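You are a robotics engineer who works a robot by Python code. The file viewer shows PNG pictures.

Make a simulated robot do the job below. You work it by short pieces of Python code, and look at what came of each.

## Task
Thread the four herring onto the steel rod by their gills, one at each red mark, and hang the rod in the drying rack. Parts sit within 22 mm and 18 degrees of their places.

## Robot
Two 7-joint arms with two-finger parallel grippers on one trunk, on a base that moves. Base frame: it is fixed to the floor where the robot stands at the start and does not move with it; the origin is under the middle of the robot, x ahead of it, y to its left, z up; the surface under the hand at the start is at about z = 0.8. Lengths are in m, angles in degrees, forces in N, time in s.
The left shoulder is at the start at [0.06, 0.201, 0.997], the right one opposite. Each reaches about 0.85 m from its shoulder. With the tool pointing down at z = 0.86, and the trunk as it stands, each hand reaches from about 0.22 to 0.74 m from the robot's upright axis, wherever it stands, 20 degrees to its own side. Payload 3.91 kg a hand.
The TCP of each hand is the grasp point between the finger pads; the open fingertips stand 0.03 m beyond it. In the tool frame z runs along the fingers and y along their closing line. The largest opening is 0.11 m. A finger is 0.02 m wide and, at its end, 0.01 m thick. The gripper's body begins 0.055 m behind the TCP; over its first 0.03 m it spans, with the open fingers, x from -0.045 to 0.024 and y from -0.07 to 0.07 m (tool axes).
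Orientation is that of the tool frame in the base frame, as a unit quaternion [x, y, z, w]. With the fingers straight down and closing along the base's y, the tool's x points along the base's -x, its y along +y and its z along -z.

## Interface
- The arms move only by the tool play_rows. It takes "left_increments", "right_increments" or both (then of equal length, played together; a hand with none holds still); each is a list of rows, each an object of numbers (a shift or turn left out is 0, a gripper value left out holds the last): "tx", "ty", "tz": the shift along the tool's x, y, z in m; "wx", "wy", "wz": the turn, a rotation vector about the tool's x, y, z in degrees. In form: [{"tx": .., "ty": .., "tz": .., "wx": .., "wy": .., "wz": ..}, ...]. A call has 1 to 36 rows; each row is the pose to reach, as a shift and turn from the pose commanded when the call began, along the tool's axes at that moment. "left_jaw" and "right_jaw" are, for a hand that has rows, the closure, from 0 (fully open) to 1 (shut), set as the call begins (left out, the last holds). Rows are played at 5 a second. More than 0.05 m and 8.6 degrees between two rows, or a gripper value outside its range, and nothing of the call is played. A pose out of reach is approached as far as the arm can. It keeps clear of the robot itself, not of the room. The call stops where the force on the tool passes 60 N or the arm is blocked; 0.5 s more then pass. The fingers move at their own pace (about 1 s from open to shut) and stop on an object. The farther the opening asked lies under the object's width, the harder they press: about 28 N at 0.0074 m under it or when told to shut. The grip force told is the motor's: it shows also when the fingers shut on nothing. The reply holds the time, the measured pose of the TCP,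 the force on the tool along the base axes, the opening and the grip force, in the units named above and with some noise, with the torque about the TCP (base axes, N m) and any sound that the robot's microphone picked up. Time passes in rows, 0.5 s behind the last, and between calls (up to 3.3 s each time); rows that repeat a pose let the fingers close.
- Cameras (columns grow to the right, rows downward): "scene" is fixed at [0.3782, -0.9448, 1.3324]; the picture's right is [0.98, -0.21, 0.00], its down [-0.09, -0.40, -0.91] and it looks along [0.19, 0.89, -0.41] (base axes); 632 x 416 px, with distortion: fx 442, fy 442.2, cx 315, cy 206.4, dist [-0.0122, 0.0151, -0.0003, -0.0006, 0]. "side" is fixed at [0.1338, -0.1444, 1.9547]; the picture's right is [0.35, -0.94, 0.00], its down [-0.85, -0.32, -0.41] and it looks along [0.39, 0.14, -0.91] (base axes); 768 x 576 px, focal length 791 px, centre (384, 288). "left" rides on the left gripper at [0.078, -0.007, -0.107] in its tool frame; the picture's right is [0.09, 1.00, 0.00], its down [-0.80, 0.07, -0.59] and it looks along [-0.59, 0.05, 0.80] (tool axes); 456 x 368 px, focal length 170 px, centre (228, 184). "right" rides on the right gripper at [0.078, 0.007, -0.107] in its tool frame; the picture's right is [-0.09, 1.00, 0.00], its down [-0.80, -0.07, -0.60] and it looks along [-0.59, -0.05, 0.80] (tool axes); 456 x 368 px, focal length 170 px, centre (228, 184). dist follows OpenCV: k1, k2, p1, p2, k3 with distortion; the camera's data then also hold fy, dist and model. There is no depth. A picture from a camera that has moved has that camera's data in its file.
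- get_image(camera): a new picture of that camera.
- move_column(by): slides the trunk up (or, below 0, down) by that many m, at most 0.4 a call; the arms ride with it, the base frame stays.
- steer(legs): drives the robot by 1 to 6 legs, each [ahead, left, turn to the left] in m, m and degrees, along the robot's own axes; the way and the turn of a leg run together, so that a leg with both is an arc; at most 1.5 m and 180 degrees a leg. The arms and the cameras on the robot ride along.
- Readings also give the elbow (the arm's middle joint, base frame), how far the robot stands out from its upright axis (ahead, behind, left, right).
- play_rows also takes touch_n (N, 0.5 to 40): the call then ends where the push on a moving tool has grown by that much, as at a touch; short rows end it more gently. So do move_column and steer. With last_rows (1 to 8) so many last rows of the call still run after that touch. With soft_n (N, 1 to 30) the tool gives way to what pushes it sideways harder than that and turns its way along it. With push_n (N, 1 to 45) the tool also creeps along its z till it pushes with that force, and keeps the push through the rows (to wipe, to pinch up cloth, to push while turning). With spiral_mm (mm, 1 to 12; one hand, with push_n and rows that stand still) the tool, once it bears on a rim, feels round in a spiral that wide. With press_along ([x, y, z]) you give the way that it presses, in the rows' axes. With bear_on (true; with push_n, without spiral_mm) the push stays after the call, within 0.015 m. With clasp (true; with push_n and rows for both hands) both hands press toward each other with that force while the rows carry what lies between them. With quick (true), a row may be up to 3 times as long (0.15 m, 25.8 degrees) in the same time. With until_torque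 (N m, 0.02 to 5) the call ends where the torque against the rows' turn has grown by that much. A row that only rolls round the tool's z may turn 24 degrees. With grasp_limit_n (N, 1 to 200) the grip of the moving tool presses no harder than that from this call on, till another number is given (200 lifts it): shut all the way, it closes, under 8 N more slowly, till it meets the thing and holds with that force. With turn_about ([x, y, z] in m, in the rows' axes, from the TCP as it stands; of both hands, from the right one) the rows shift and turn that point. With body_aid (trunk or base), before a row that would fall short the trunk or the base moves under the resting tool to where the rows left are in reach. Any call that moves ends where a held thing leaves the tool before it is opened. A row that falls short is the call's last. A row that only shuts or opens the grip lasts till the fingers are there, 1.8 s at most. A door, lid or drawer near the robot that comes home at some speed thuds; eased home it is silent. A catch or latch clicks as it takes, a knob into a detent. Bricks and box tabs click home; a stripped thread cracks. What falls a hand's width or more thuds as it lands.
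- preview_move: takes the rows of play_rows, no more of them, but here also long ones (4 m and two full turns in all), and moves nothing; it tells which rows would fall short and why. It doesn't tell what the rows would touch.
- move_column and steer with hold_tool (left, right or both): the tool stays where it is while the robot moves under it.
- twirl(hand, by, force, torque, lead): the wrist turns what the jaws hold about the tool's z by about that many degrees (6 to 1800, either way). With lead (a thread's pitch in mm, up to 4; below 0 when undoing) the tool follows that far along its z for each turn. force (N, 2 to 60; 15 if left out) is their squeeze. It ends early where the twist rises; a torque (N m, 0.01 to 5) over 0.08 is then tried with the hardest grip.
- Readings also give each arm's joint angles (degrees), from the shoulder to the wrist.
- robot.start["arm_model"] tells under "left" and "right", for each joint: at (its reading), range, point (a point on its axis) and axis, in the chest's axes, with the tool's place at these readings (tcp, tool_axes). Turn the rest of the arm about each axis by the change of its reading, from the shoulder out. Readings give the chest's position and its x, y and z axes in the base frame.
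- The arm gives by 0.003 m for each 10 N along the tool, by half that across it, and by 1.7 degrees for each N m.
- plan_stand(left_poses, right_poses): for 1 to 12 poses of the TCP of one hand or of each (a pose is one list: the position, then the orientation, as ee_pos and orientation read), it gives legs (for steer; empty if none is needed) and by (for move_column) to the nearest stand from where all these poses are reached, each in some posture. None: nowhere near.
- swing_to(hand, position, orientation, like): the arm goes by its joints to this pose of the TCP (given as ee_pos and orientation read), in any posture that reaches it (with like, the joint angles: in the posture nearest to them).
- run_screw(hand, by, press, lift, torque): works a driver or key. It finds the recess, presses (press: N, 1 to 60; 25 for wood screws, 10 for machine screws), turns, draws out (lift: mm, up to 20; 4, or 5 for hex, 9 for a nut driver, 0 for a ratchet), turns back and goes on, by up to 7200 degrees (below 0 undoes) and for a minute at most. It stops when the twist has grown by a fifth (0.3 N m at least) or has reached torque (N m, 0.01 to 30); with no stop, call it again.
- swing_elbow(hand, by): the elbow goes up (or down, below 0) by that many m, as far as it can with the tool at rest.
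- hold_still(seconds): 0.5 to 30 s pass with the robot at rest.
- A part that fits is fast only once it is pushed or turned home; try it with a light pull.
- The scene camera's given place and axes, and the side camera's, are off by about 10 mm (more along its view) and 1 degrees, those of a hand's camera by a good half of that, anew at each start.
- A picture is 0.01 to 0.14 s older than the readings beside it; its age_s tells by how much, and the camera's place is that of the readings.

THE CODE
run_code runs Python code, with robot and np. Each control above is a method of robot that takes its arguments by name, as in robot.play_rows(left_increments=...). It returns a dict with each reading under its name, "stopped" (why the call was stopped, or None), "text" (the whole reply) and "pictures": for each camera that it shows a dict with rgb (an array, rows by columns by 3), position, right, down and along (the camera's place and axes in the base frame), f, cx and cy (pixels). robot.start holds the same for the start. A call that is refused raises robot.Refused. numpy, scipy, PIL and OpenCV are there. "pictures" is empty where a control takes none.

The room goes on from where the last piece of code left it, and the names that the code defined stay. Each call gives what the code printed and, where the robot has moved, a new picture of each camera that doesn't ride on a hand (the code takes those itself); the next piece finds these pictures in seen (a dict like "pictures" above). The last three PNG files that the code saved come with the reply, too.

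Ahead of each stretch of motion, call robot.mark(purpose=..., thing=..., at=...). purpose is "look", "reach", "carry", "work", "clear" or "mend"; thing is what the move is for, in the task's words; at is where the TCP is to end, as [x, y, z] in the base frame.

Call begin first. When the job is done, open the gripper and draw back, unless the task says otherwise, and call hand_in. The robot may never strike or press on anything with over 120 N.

Request:
begin()

```text
The code runs in /workdir/runs/start0.
clock: 0.0
left_ee_pos: [0.422, 0.3375, 1.1665]
left_orientation: [0.0, 1.0, 0.0, -0.001]
left_contact_force: [0.1, 0.4, -0.1]
left_wrist_torque: [0.01, -0.01, 0.01]
left_opening: 0.1102
left_gripper_force: 0.0
left_joint angles: [-2.0, 9.3, -2.0, 68.5, -20.1, 101.5, -4.2]
left_elbow: [0.1148, 0.313, 1.3094]
right_ee_pos: [0.3074, -0.002, 1.2459]
right_orientation: [0.0, 1.0, 0.0, 0.0]
right_contact_force: [0.6, 0.2, 0.2]
right_wrist_torque: [-0.03, 0.01, 0.01]
right_opening: 0.11
right_gripper_force: 0.0
right_joint angles: [-56.8, 19.6, -4.0, 62.8, -11.6, 113.3, 49.8]
right_elbow: [0.1229, -0.2224, 1.3281]
trunk travel left (down, up): [-0.441, 0.149]
robot x, y, heading: [-0.0, 0.001, 0.0]
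stands out: [0.466, 0.287, 0.407, 0.301]
chest position: [0.0015, 0.0006, 0.9961]
chest axes: [[1.0, 0.0, -0.0013], [0.0, 1.0, -0.0007], [0.0013, 0.0007, 1.0]]
at 0 s; pictures: scene, side
```

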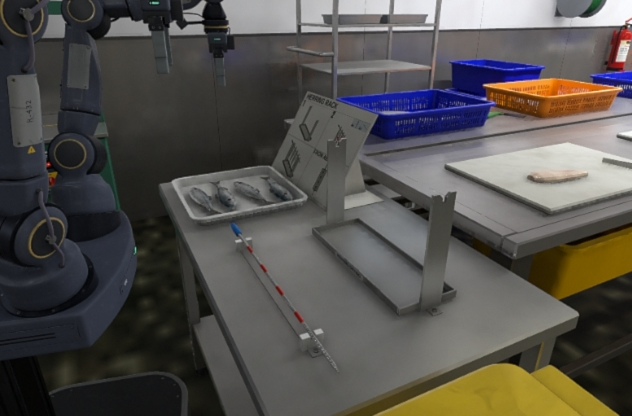

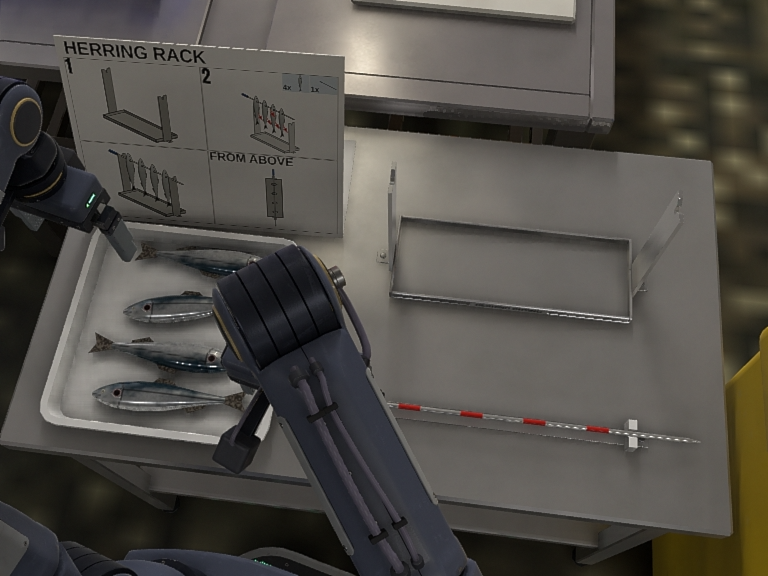

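```python
from PIL import Image
import cv2, json
print(robot.start.keys())
print(robot.start['arm_model'])
P={}
for c in ['scene','side','left','right']:
    r=robot.get_image(camera=c)
    p=r['pictures'][c]; P[c]=p
    print(c,{k:v for k,v in p.items() if k!='rgb'})
    Image.fromarray(p['rgb']).save(f'{c}0.png')
def crop(p,box,s,name):
    im=Image.fromarray(p['rgb']).crop(box); im=im.resize((im.width*s,im.height*s),Image.BICUBIC); im.save(name)
crop(P['side'],(40,20,360,250),4,'a.png')
crop(P['left'],(0,0,456,368),3,'b.png')
crop(P['right'],(0,0,456,368),3,'c.png')
```

```text
dict_keys(['stopped', 'text', 'clock', 'left_ee_pos', 'left_orientation', 'left_contact_force', 'left_wrist_torque', 'left_opening', 'left_gripper_force', 'left_joint angles', 'left_elbow', 'right_ee_pos', 'right_orientation', 'right_contact_force', 'right_wrist_torque', 'right_opening', 'right_gripper_force', 'right_joint angles', 'right_elbow', 'trunk travel left (down, up)', 'robot x, y, heading', 'stands out', 'chest position', 'chest axes', 'pictures', 'arm_model'])
{'left': {'at': [-2.04, 9.33, -2.05, 68.47, -20.14, 101.47, -4.16], 'range': [[-129.0, 129.0], [-84.0, 118.0], [-147.0, 147.0], [2.0, 152.0], [-164.0, 164.0], [-115.0, 115.0], [-172.0, 172.0]], 'point': [[0.0589, 0.1456, -0.1508], [0.0587, 0.2007, 0.0004], [0.075, 0.2344, 0.0947], [0.1131, 0.313, 0.3146], [0.2106, 0.3201, 0.3346], [0.4179, 0.3351, 0.3771], [0.418, 0.3352, 0.3071]], 'axis': [[-0.0012, 0.3422, 0.9396], [0.0361, 0.939, -0.342], [-0.1608, -0.3323, -0.9294], [0.0008, 0.9416, -0.3368], [-0.9771, -0.0709, -0.2005], [-0.0724, 0.9974, 0.0005], [-0.0016, -0.0007, 1.0]], 'slides': [False, False, False, False, False, False, False], 'tcp': [0.4182, 0.3353, 0.1721], 'tool_axes': [[-1.0, 0.0001, -0.0016], [0.0001, 1.0, 0.0007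], [0.0016, 0.0007, -1.0]]}, 'right': {'at': [-56.83, 19.65, -3.99, 62.83, -11.56, 113.32, 49.76], 'range': [[-129.0, 129.0], [-84.0, 118.0], [-147.0, 147.0], [2.0, 152.0], [-164.0, 164.0], [-115.0, 115.0], [-172.0, 172.0]], 'point': [[0.0589, -0.1468, -0.151], [0.0587, -0.2021, 0.0002], [0.0772, -0.2081, 0.0997], [0.1205, -0.2221, 0.3319], [0.1796, -0.1522, 0.3715], [0.3053, -0.0035, 0.4558], [0.3054, -0.0034, 0.3858]], 'axis': [[0.0012, 0.3436, -0.9391], [-0.8373, 0.5138, 0.1869], [0.1827, -0.0592, 0.9814], [-0.7995, 0.5721, 0.1833], [0.5925, 0.7007, 0.3973], [-0.7634, 0.6459, -0.0006], [0.0015, 0.0008, -1.0]], 'slides': [False, False, False, False, False, False, False], 'tcp': [0.3056, -0.0033, 0.2508], 'tool_axes': [[-1.0, -0.0002, -0.0015], [-0.0002, 1.0, 0.0008], [0.0015, 0.0008, -1.0]]}}
scene {'position': array([ 0.3782, -0.9448,  1.3324]), 'right': array([ 0.9769, -0.2137,  0.    ]), 'down': array([-0.0883, -0.4035, -0.9107]), 'along': array([ 0.1946,  0.8897, -0.413 ]), 'f': 442.0, 'cx': 315.0, 'cy': 206.4, 'fy': 442.2, 'dist': array([-0.0122,  0.0151, -0.0003, -0.0006,  0.    ]), 'model': 'radial', 'age_s': 0.04}
side {'position': array([ 0.1338, -0.1444,  1.9547]), 'right': array([ 0.3471, -0.9378,  0.    ]), 'down': array([-0.8536, -0.3159, -0.4142]), 'along': array([ 0.3885,  0.1438, -0.9102]), 'f': 791.3, 'cx': 384.0, 'cy': 288.0, 'age_s': 0.034}
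left {'position': array([0.3444, 0.3301, 1.2735]), 'right': array([-8.740e-02,  9.961e-01, -6.000e-04]), 'down': array([0.801 , 0.0706, 0.5944]), 'along': array([ 0.5922,  0.0515, -0.8041]), 'f': 170.3, 'cx': 228.0, 'cy': 184.0, 'age_s': 0.036}
right {'position': array([0.2315, 0.0044, 1.3541]), 'right': array([ 0.0875,  0.9961, -0.002 ]), 'down': array([ 0.8019, -0.0692,  0.5934]), 'along': array([ 0.5909, -0.0535, -0.8049]), 'f': 170.3, 'cx': 228.0, 'cy': 184.0, 'age_s': 0.015}
at 0 s; pictures: a.png, b.png, c.png
```

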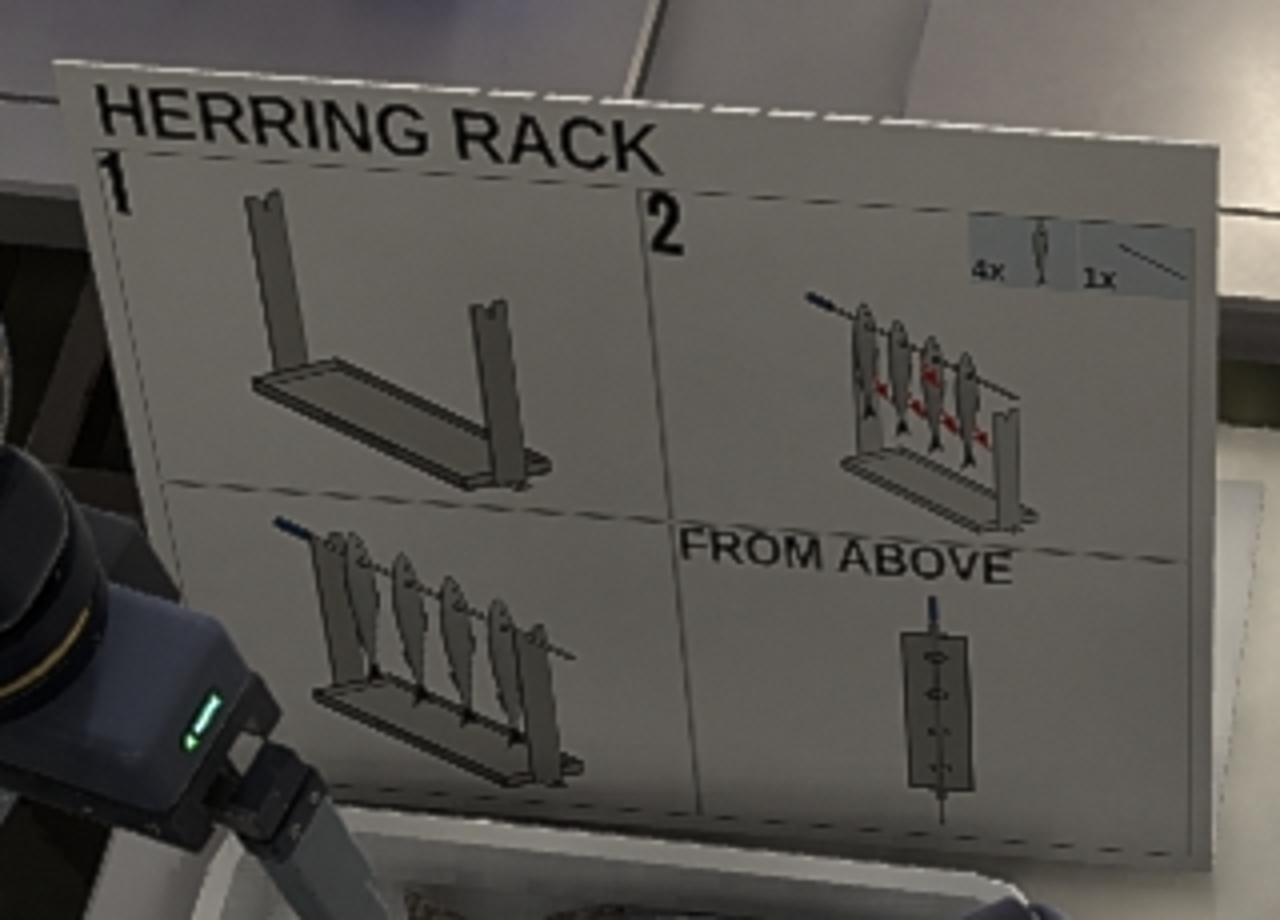

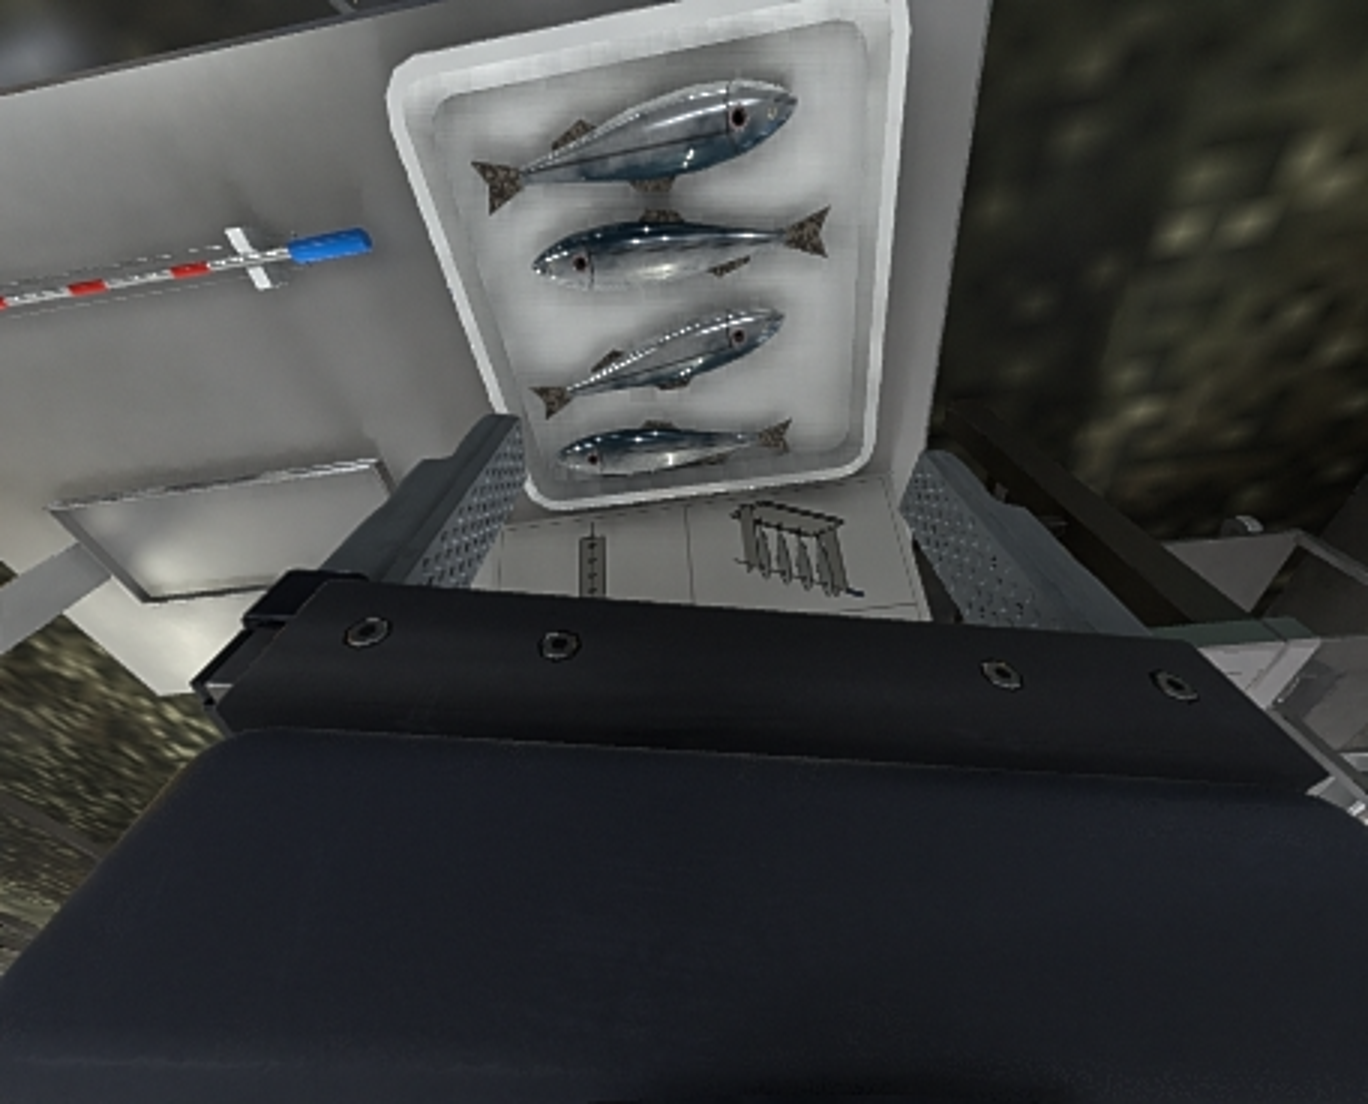

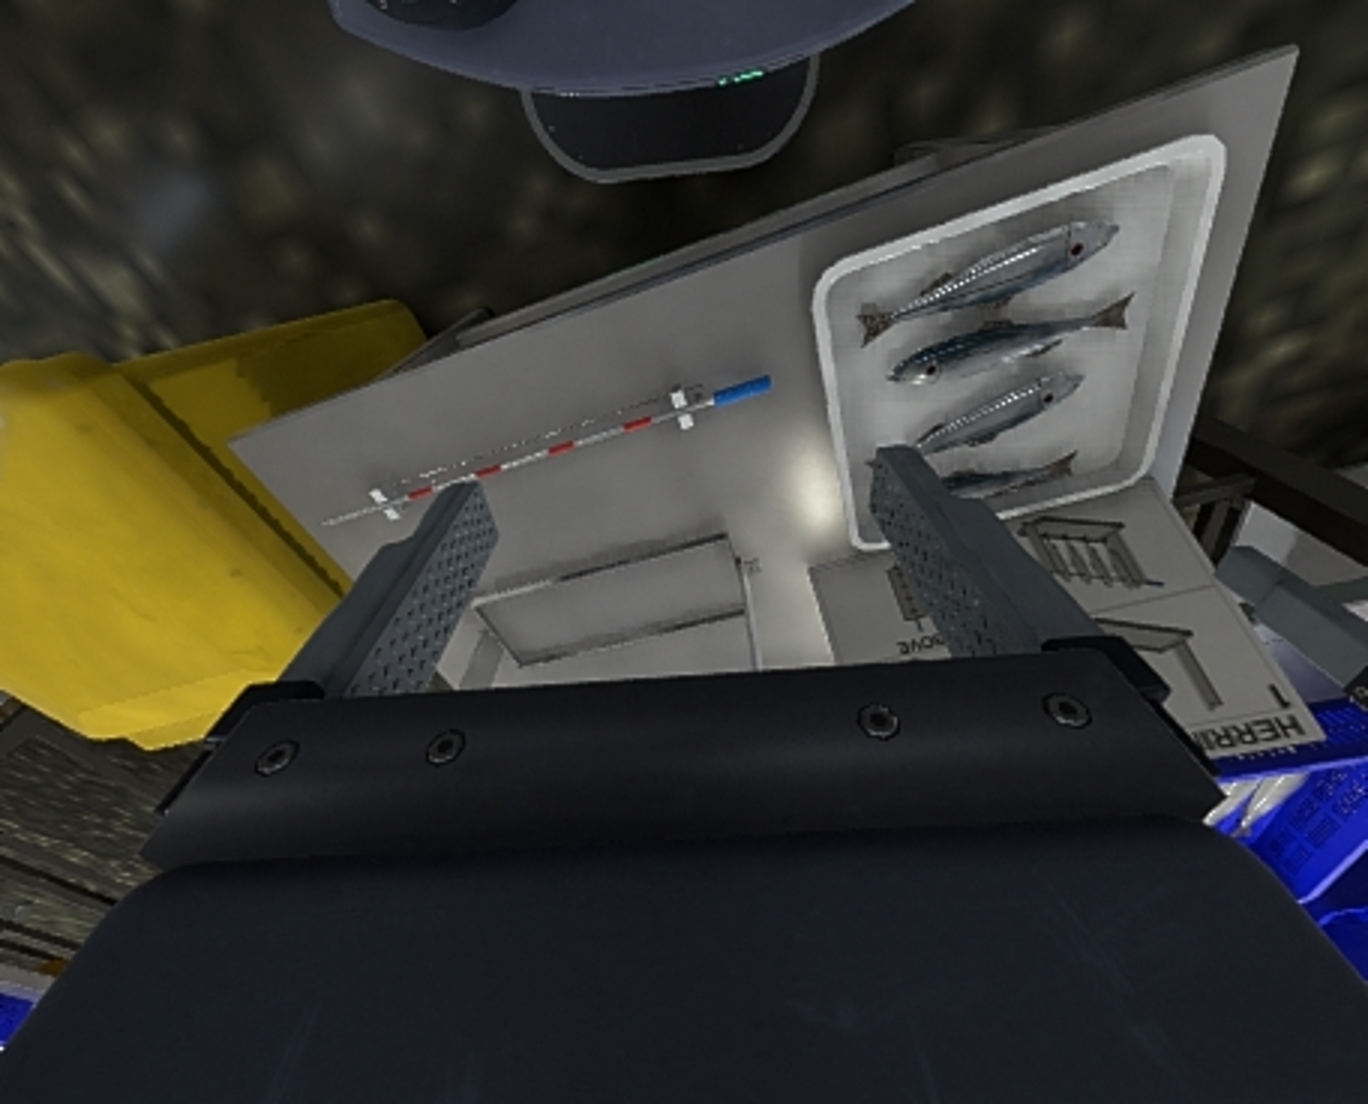

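```python
def avg(cam,n=6):
    ims=[]
    for i in range(n):
        r=robot.get_image(camera=cam); p=r['pictures'][cam]; ims.append(p['rgb'].astype(float))
    p=dict(p); p['rgb']=np.clip(np.mean(ims,0),0,255).astype(np.uint8); return p,r
for c in P: P[c],r=avg(c)
print(r['clock'])
P0=dict(P)
crop(P['side'],(60,220,300,450),5,'a.png')
crop(P['left'],(140,10,300,170),7,'b.png')
crop(P['scene'],(160,120,480,390),4,'c.png')
```

```text
Traceback (most recent call last):
  File "code2", line 8, in <module>
    print(r['clock'])
          ~^^^^^^^^^
KeyError: 'clock'
at 0 s; pictures: none, as the robot has not moved
```

```python
print(r.keys(), r['text'])
P0=dict(P)
crop(P['side'],(60,220,300,450),5,'a.png')
crop(P['left'],(140,10,300,170),7,'b.png')
crop(P['scene'],(160,120,480,390),4,'c.png')
```

```text
dict_keys(['stopped', 'text', 'taken', 'pictures']) taken
at 0 s; pictures: a.png, b.png, c.png
```

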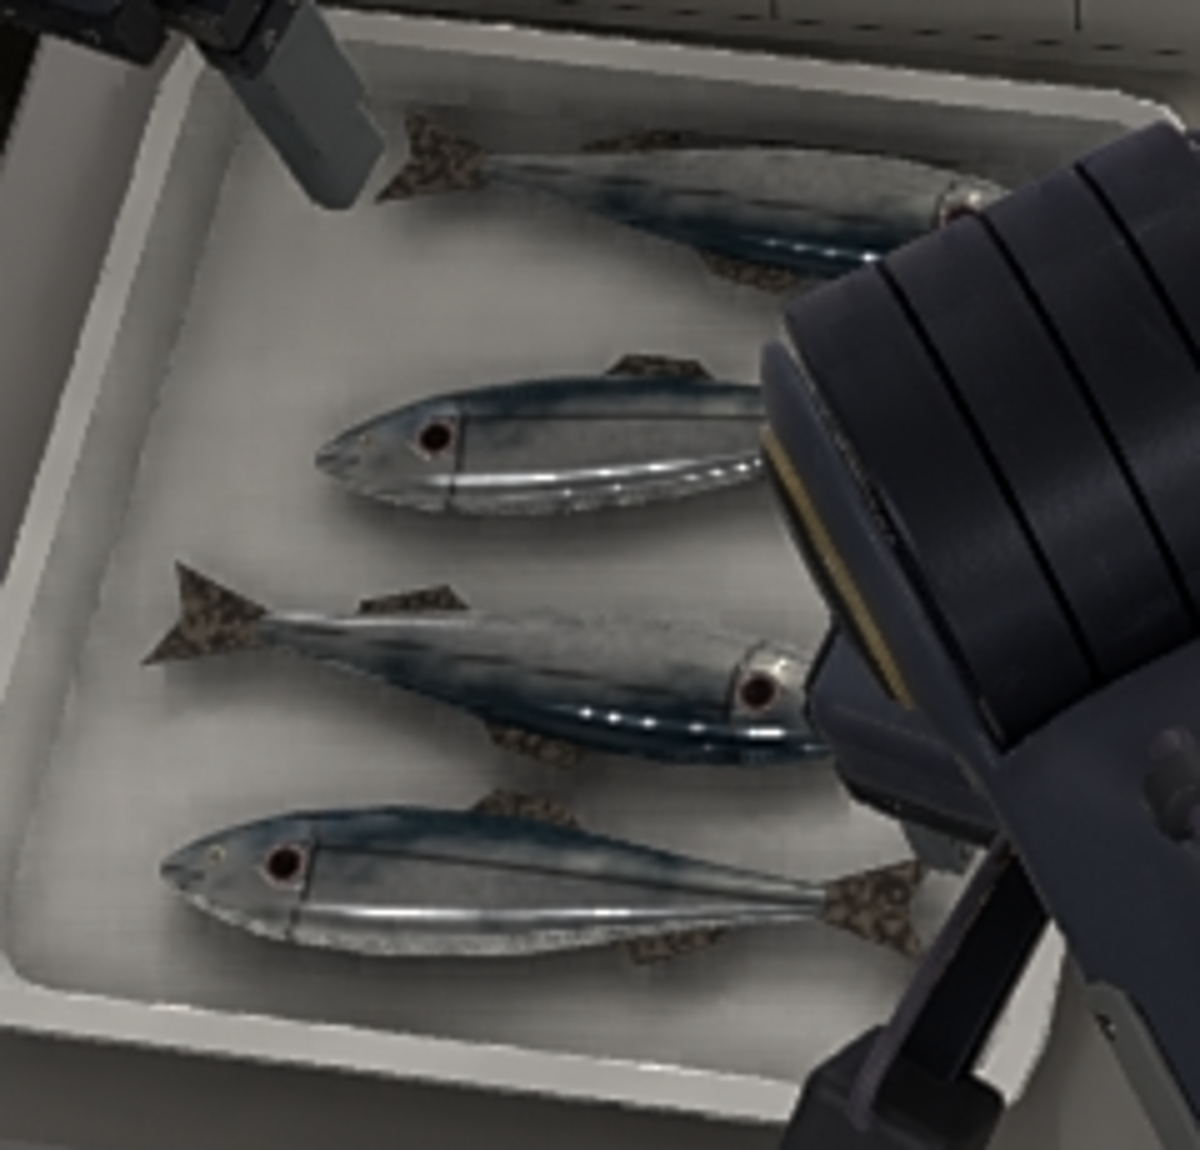

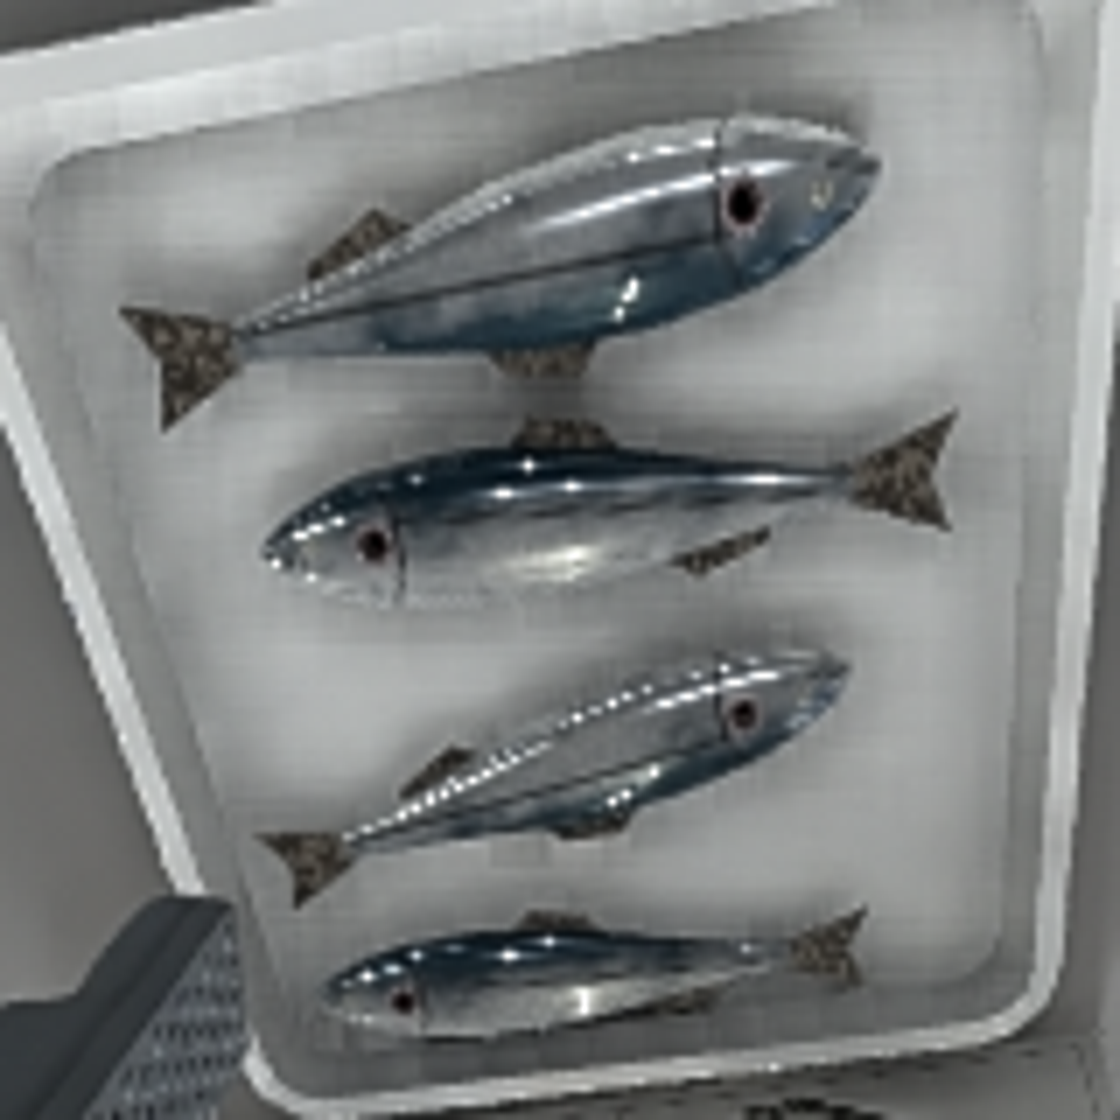

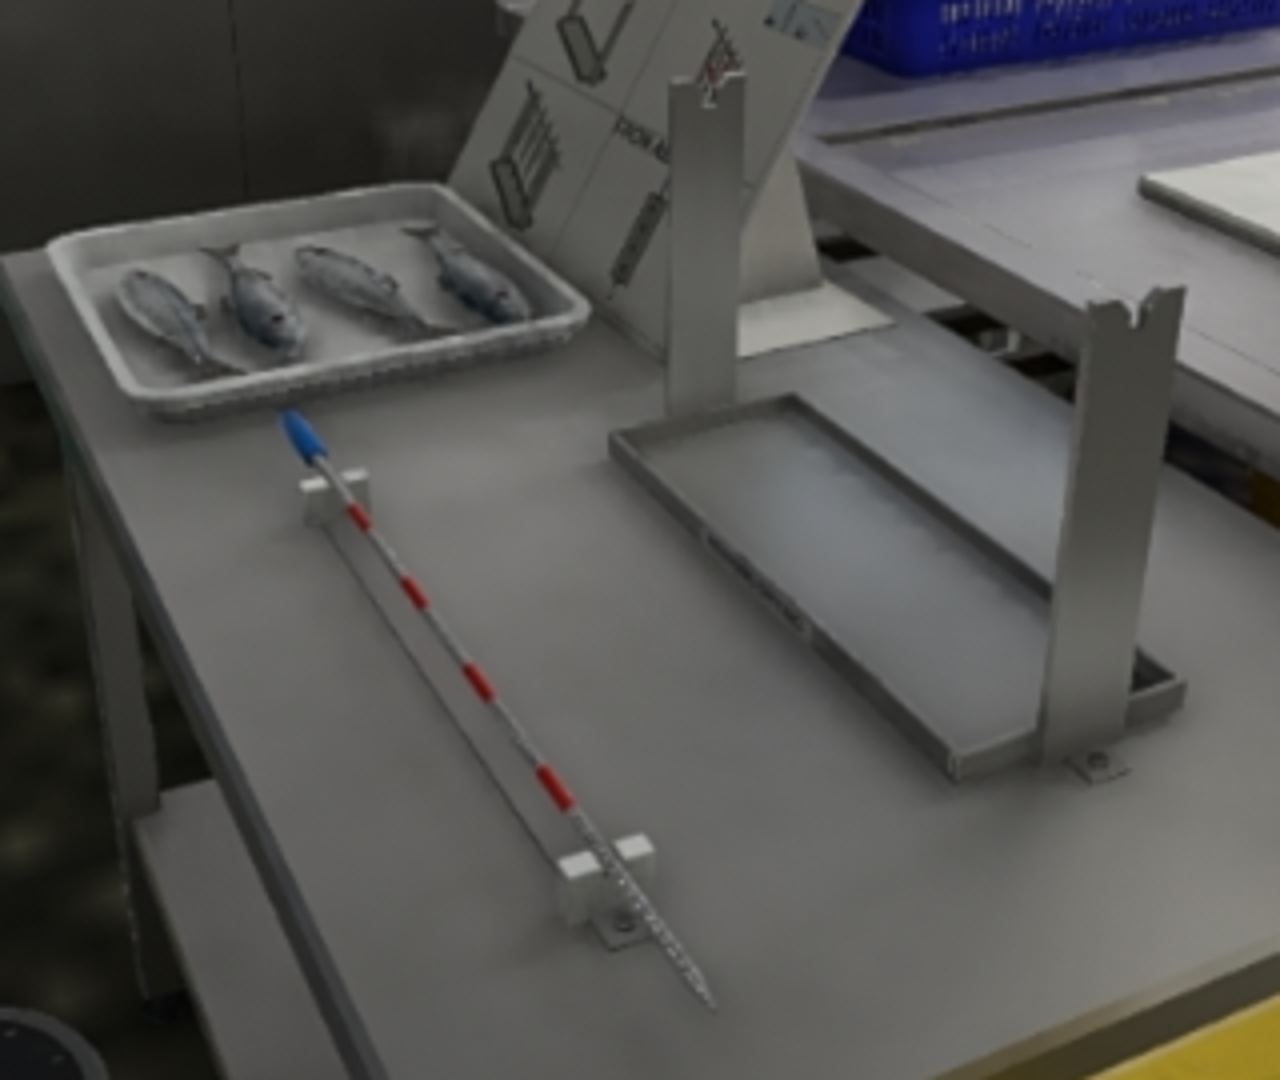

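```python
from PIL import ImageDraw
def cropg(p,box,s,name,step=10,gain=1.0,pts=None):
    a=np.clip(p['rgb'].astype(float)*gain,0,255).astype(np.uint8)
    im=Image.fromarray(a).crop(box); im=im.resize((im.width*s,im.height*s),Image.BICUBIC)
    d=ImageDraw.Draw(im)
    if step:
        for u in range((box[0]//step+1)*step,box[2],step):
            x=(u-box[0])*s; d.line([(x,0),(x,8)],fill=(255,255,0)); d.text((x+2,8),str(u),fill=(255,255,0))
        for v in range((box[1]//step+1)*step,box[3],step):
            y=(v-box[1])*s; d.line([(0,y),(8,y)],fill=(255,255,0)); d.text((10,y-5),str(v),fill=(255,255,0))
    if pts is not None:
        for q in pts:
            x=(q[0]-box[0])*s;y=(q[1]-box[1])*s
            d.line([(x-4,y),(x+4,y)],fill=(0,255,0));d.line([(x,y-4),(x,y+4)],fill=(0,255,0))
    if name: im.save(name)
    return im
cropg(P['side'],(360,140,740,470),4,'a.png',20,1.3)
cropg(P['right'],(70,90,300,230),6,'b.png',10,1.3)
cropg(P['left'],(0,50,160,220),7,'c.png',10,1.3)
```

```text
at 0 s; pictures: a.png, b.png, c.png
```

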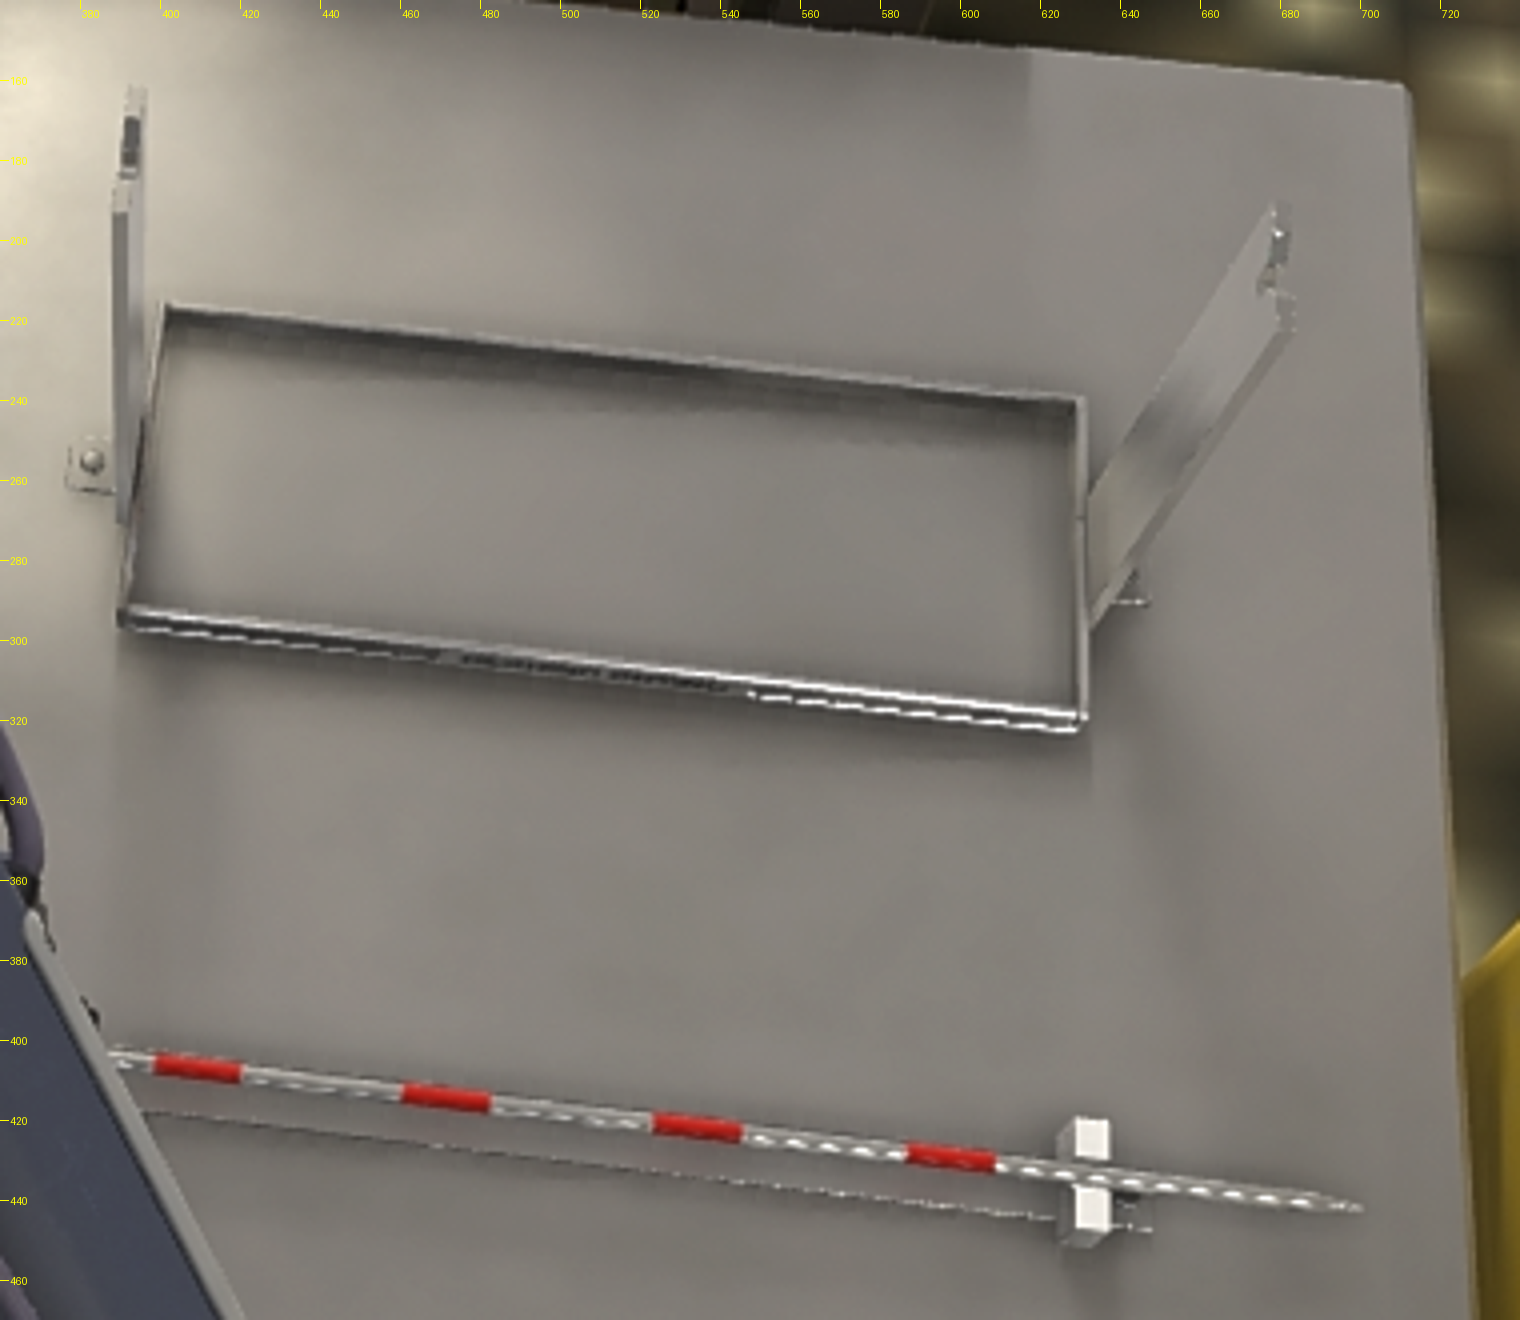

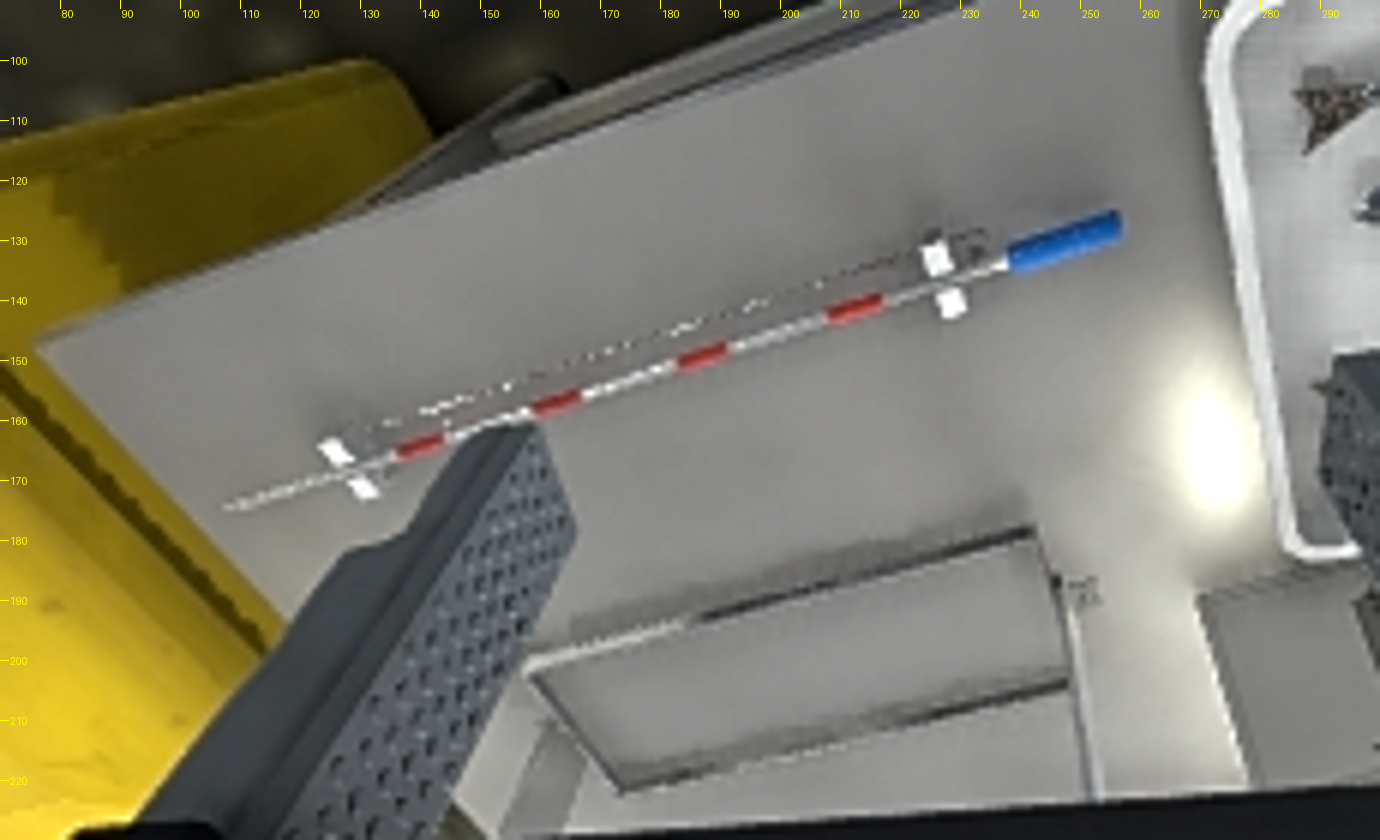

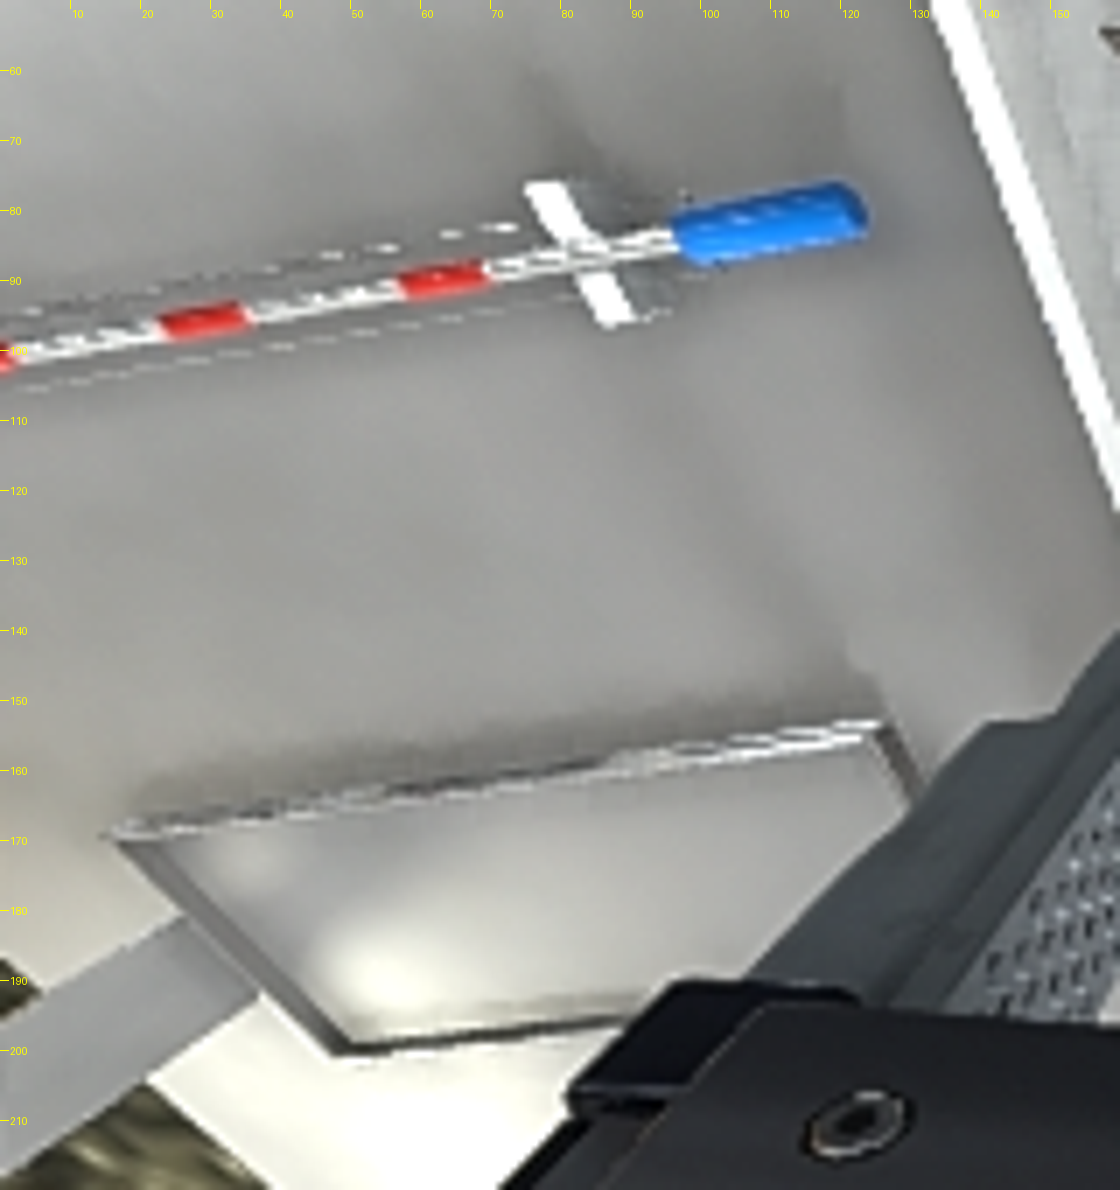

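```python
from scipy.spatial.transform import Rotation as Rot
def proj(p,X):
    X=np.atleast_2d(X)-p['position']
    x=X@p['right']/(X@p['along']); y=X@p['down']/(X@p['along'])
    if 'dist' in p:
        k1,k2,p1,p2,k3=p['dist']; r2=x*x+y*y; k=1+k1*r2+k2*r2*r2
        x,y=x*k+2*p1*x*y+p2*(r2+2*x*x), y*k+p1*(r2+2*y*y)+2*p2*x*y
        return np.c_[p['cx']+.5+p['f']*x,p['cy']+.5+p['fy']*y]
    return np.c_[p['cx']+p['f']*x,p['cy']+p['f']*y]
S=robot.start
def pose(r,h): return np.array(r[h+'_ee_pos'],float),Rot.from_quat(r[h+'_orientation']).as_matrix()
for h,n in (('left','a.png'),('right','b.png')):
    t,R=pose(S,h)
    F=np.array([[x,y,.03] for x in(-.01,.01) for y in(-.065,-.055,.055,.065)])
    cropg(P[h],(70,120,420,270),4,n,10,1.6,proj(P[h],t+F@R.T))
    print(R.T@(P[h]['position']-t),R.T@np.c_[P[h]['right'],P[h]['down'],P[h]['along']])
cropg(P['right'],(260,10,440,190),6,'c.png',10,1.3)
```

```text
[ 0.07781384 -0.0074     -0.10684459] [[ 8.73986252e-02 -7.99809599e-01 -5.93807014e-01]
 [ 9.96100000e-01  7.06000000e-02  5.15000000e-02]
 [ 7.74798625e-04 -5.96000810e-01  8.02913993e-01]]
[ 0.0759  0.0064 -0.1082] [[-0.0875 -0.8019 -0.5909]
 [ 0.9961 -0.0692 -0.0535]
 [ 0.002  -0.5934  0.8049]]
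at 0 s; pictures: a.png, b.png, c.png
```

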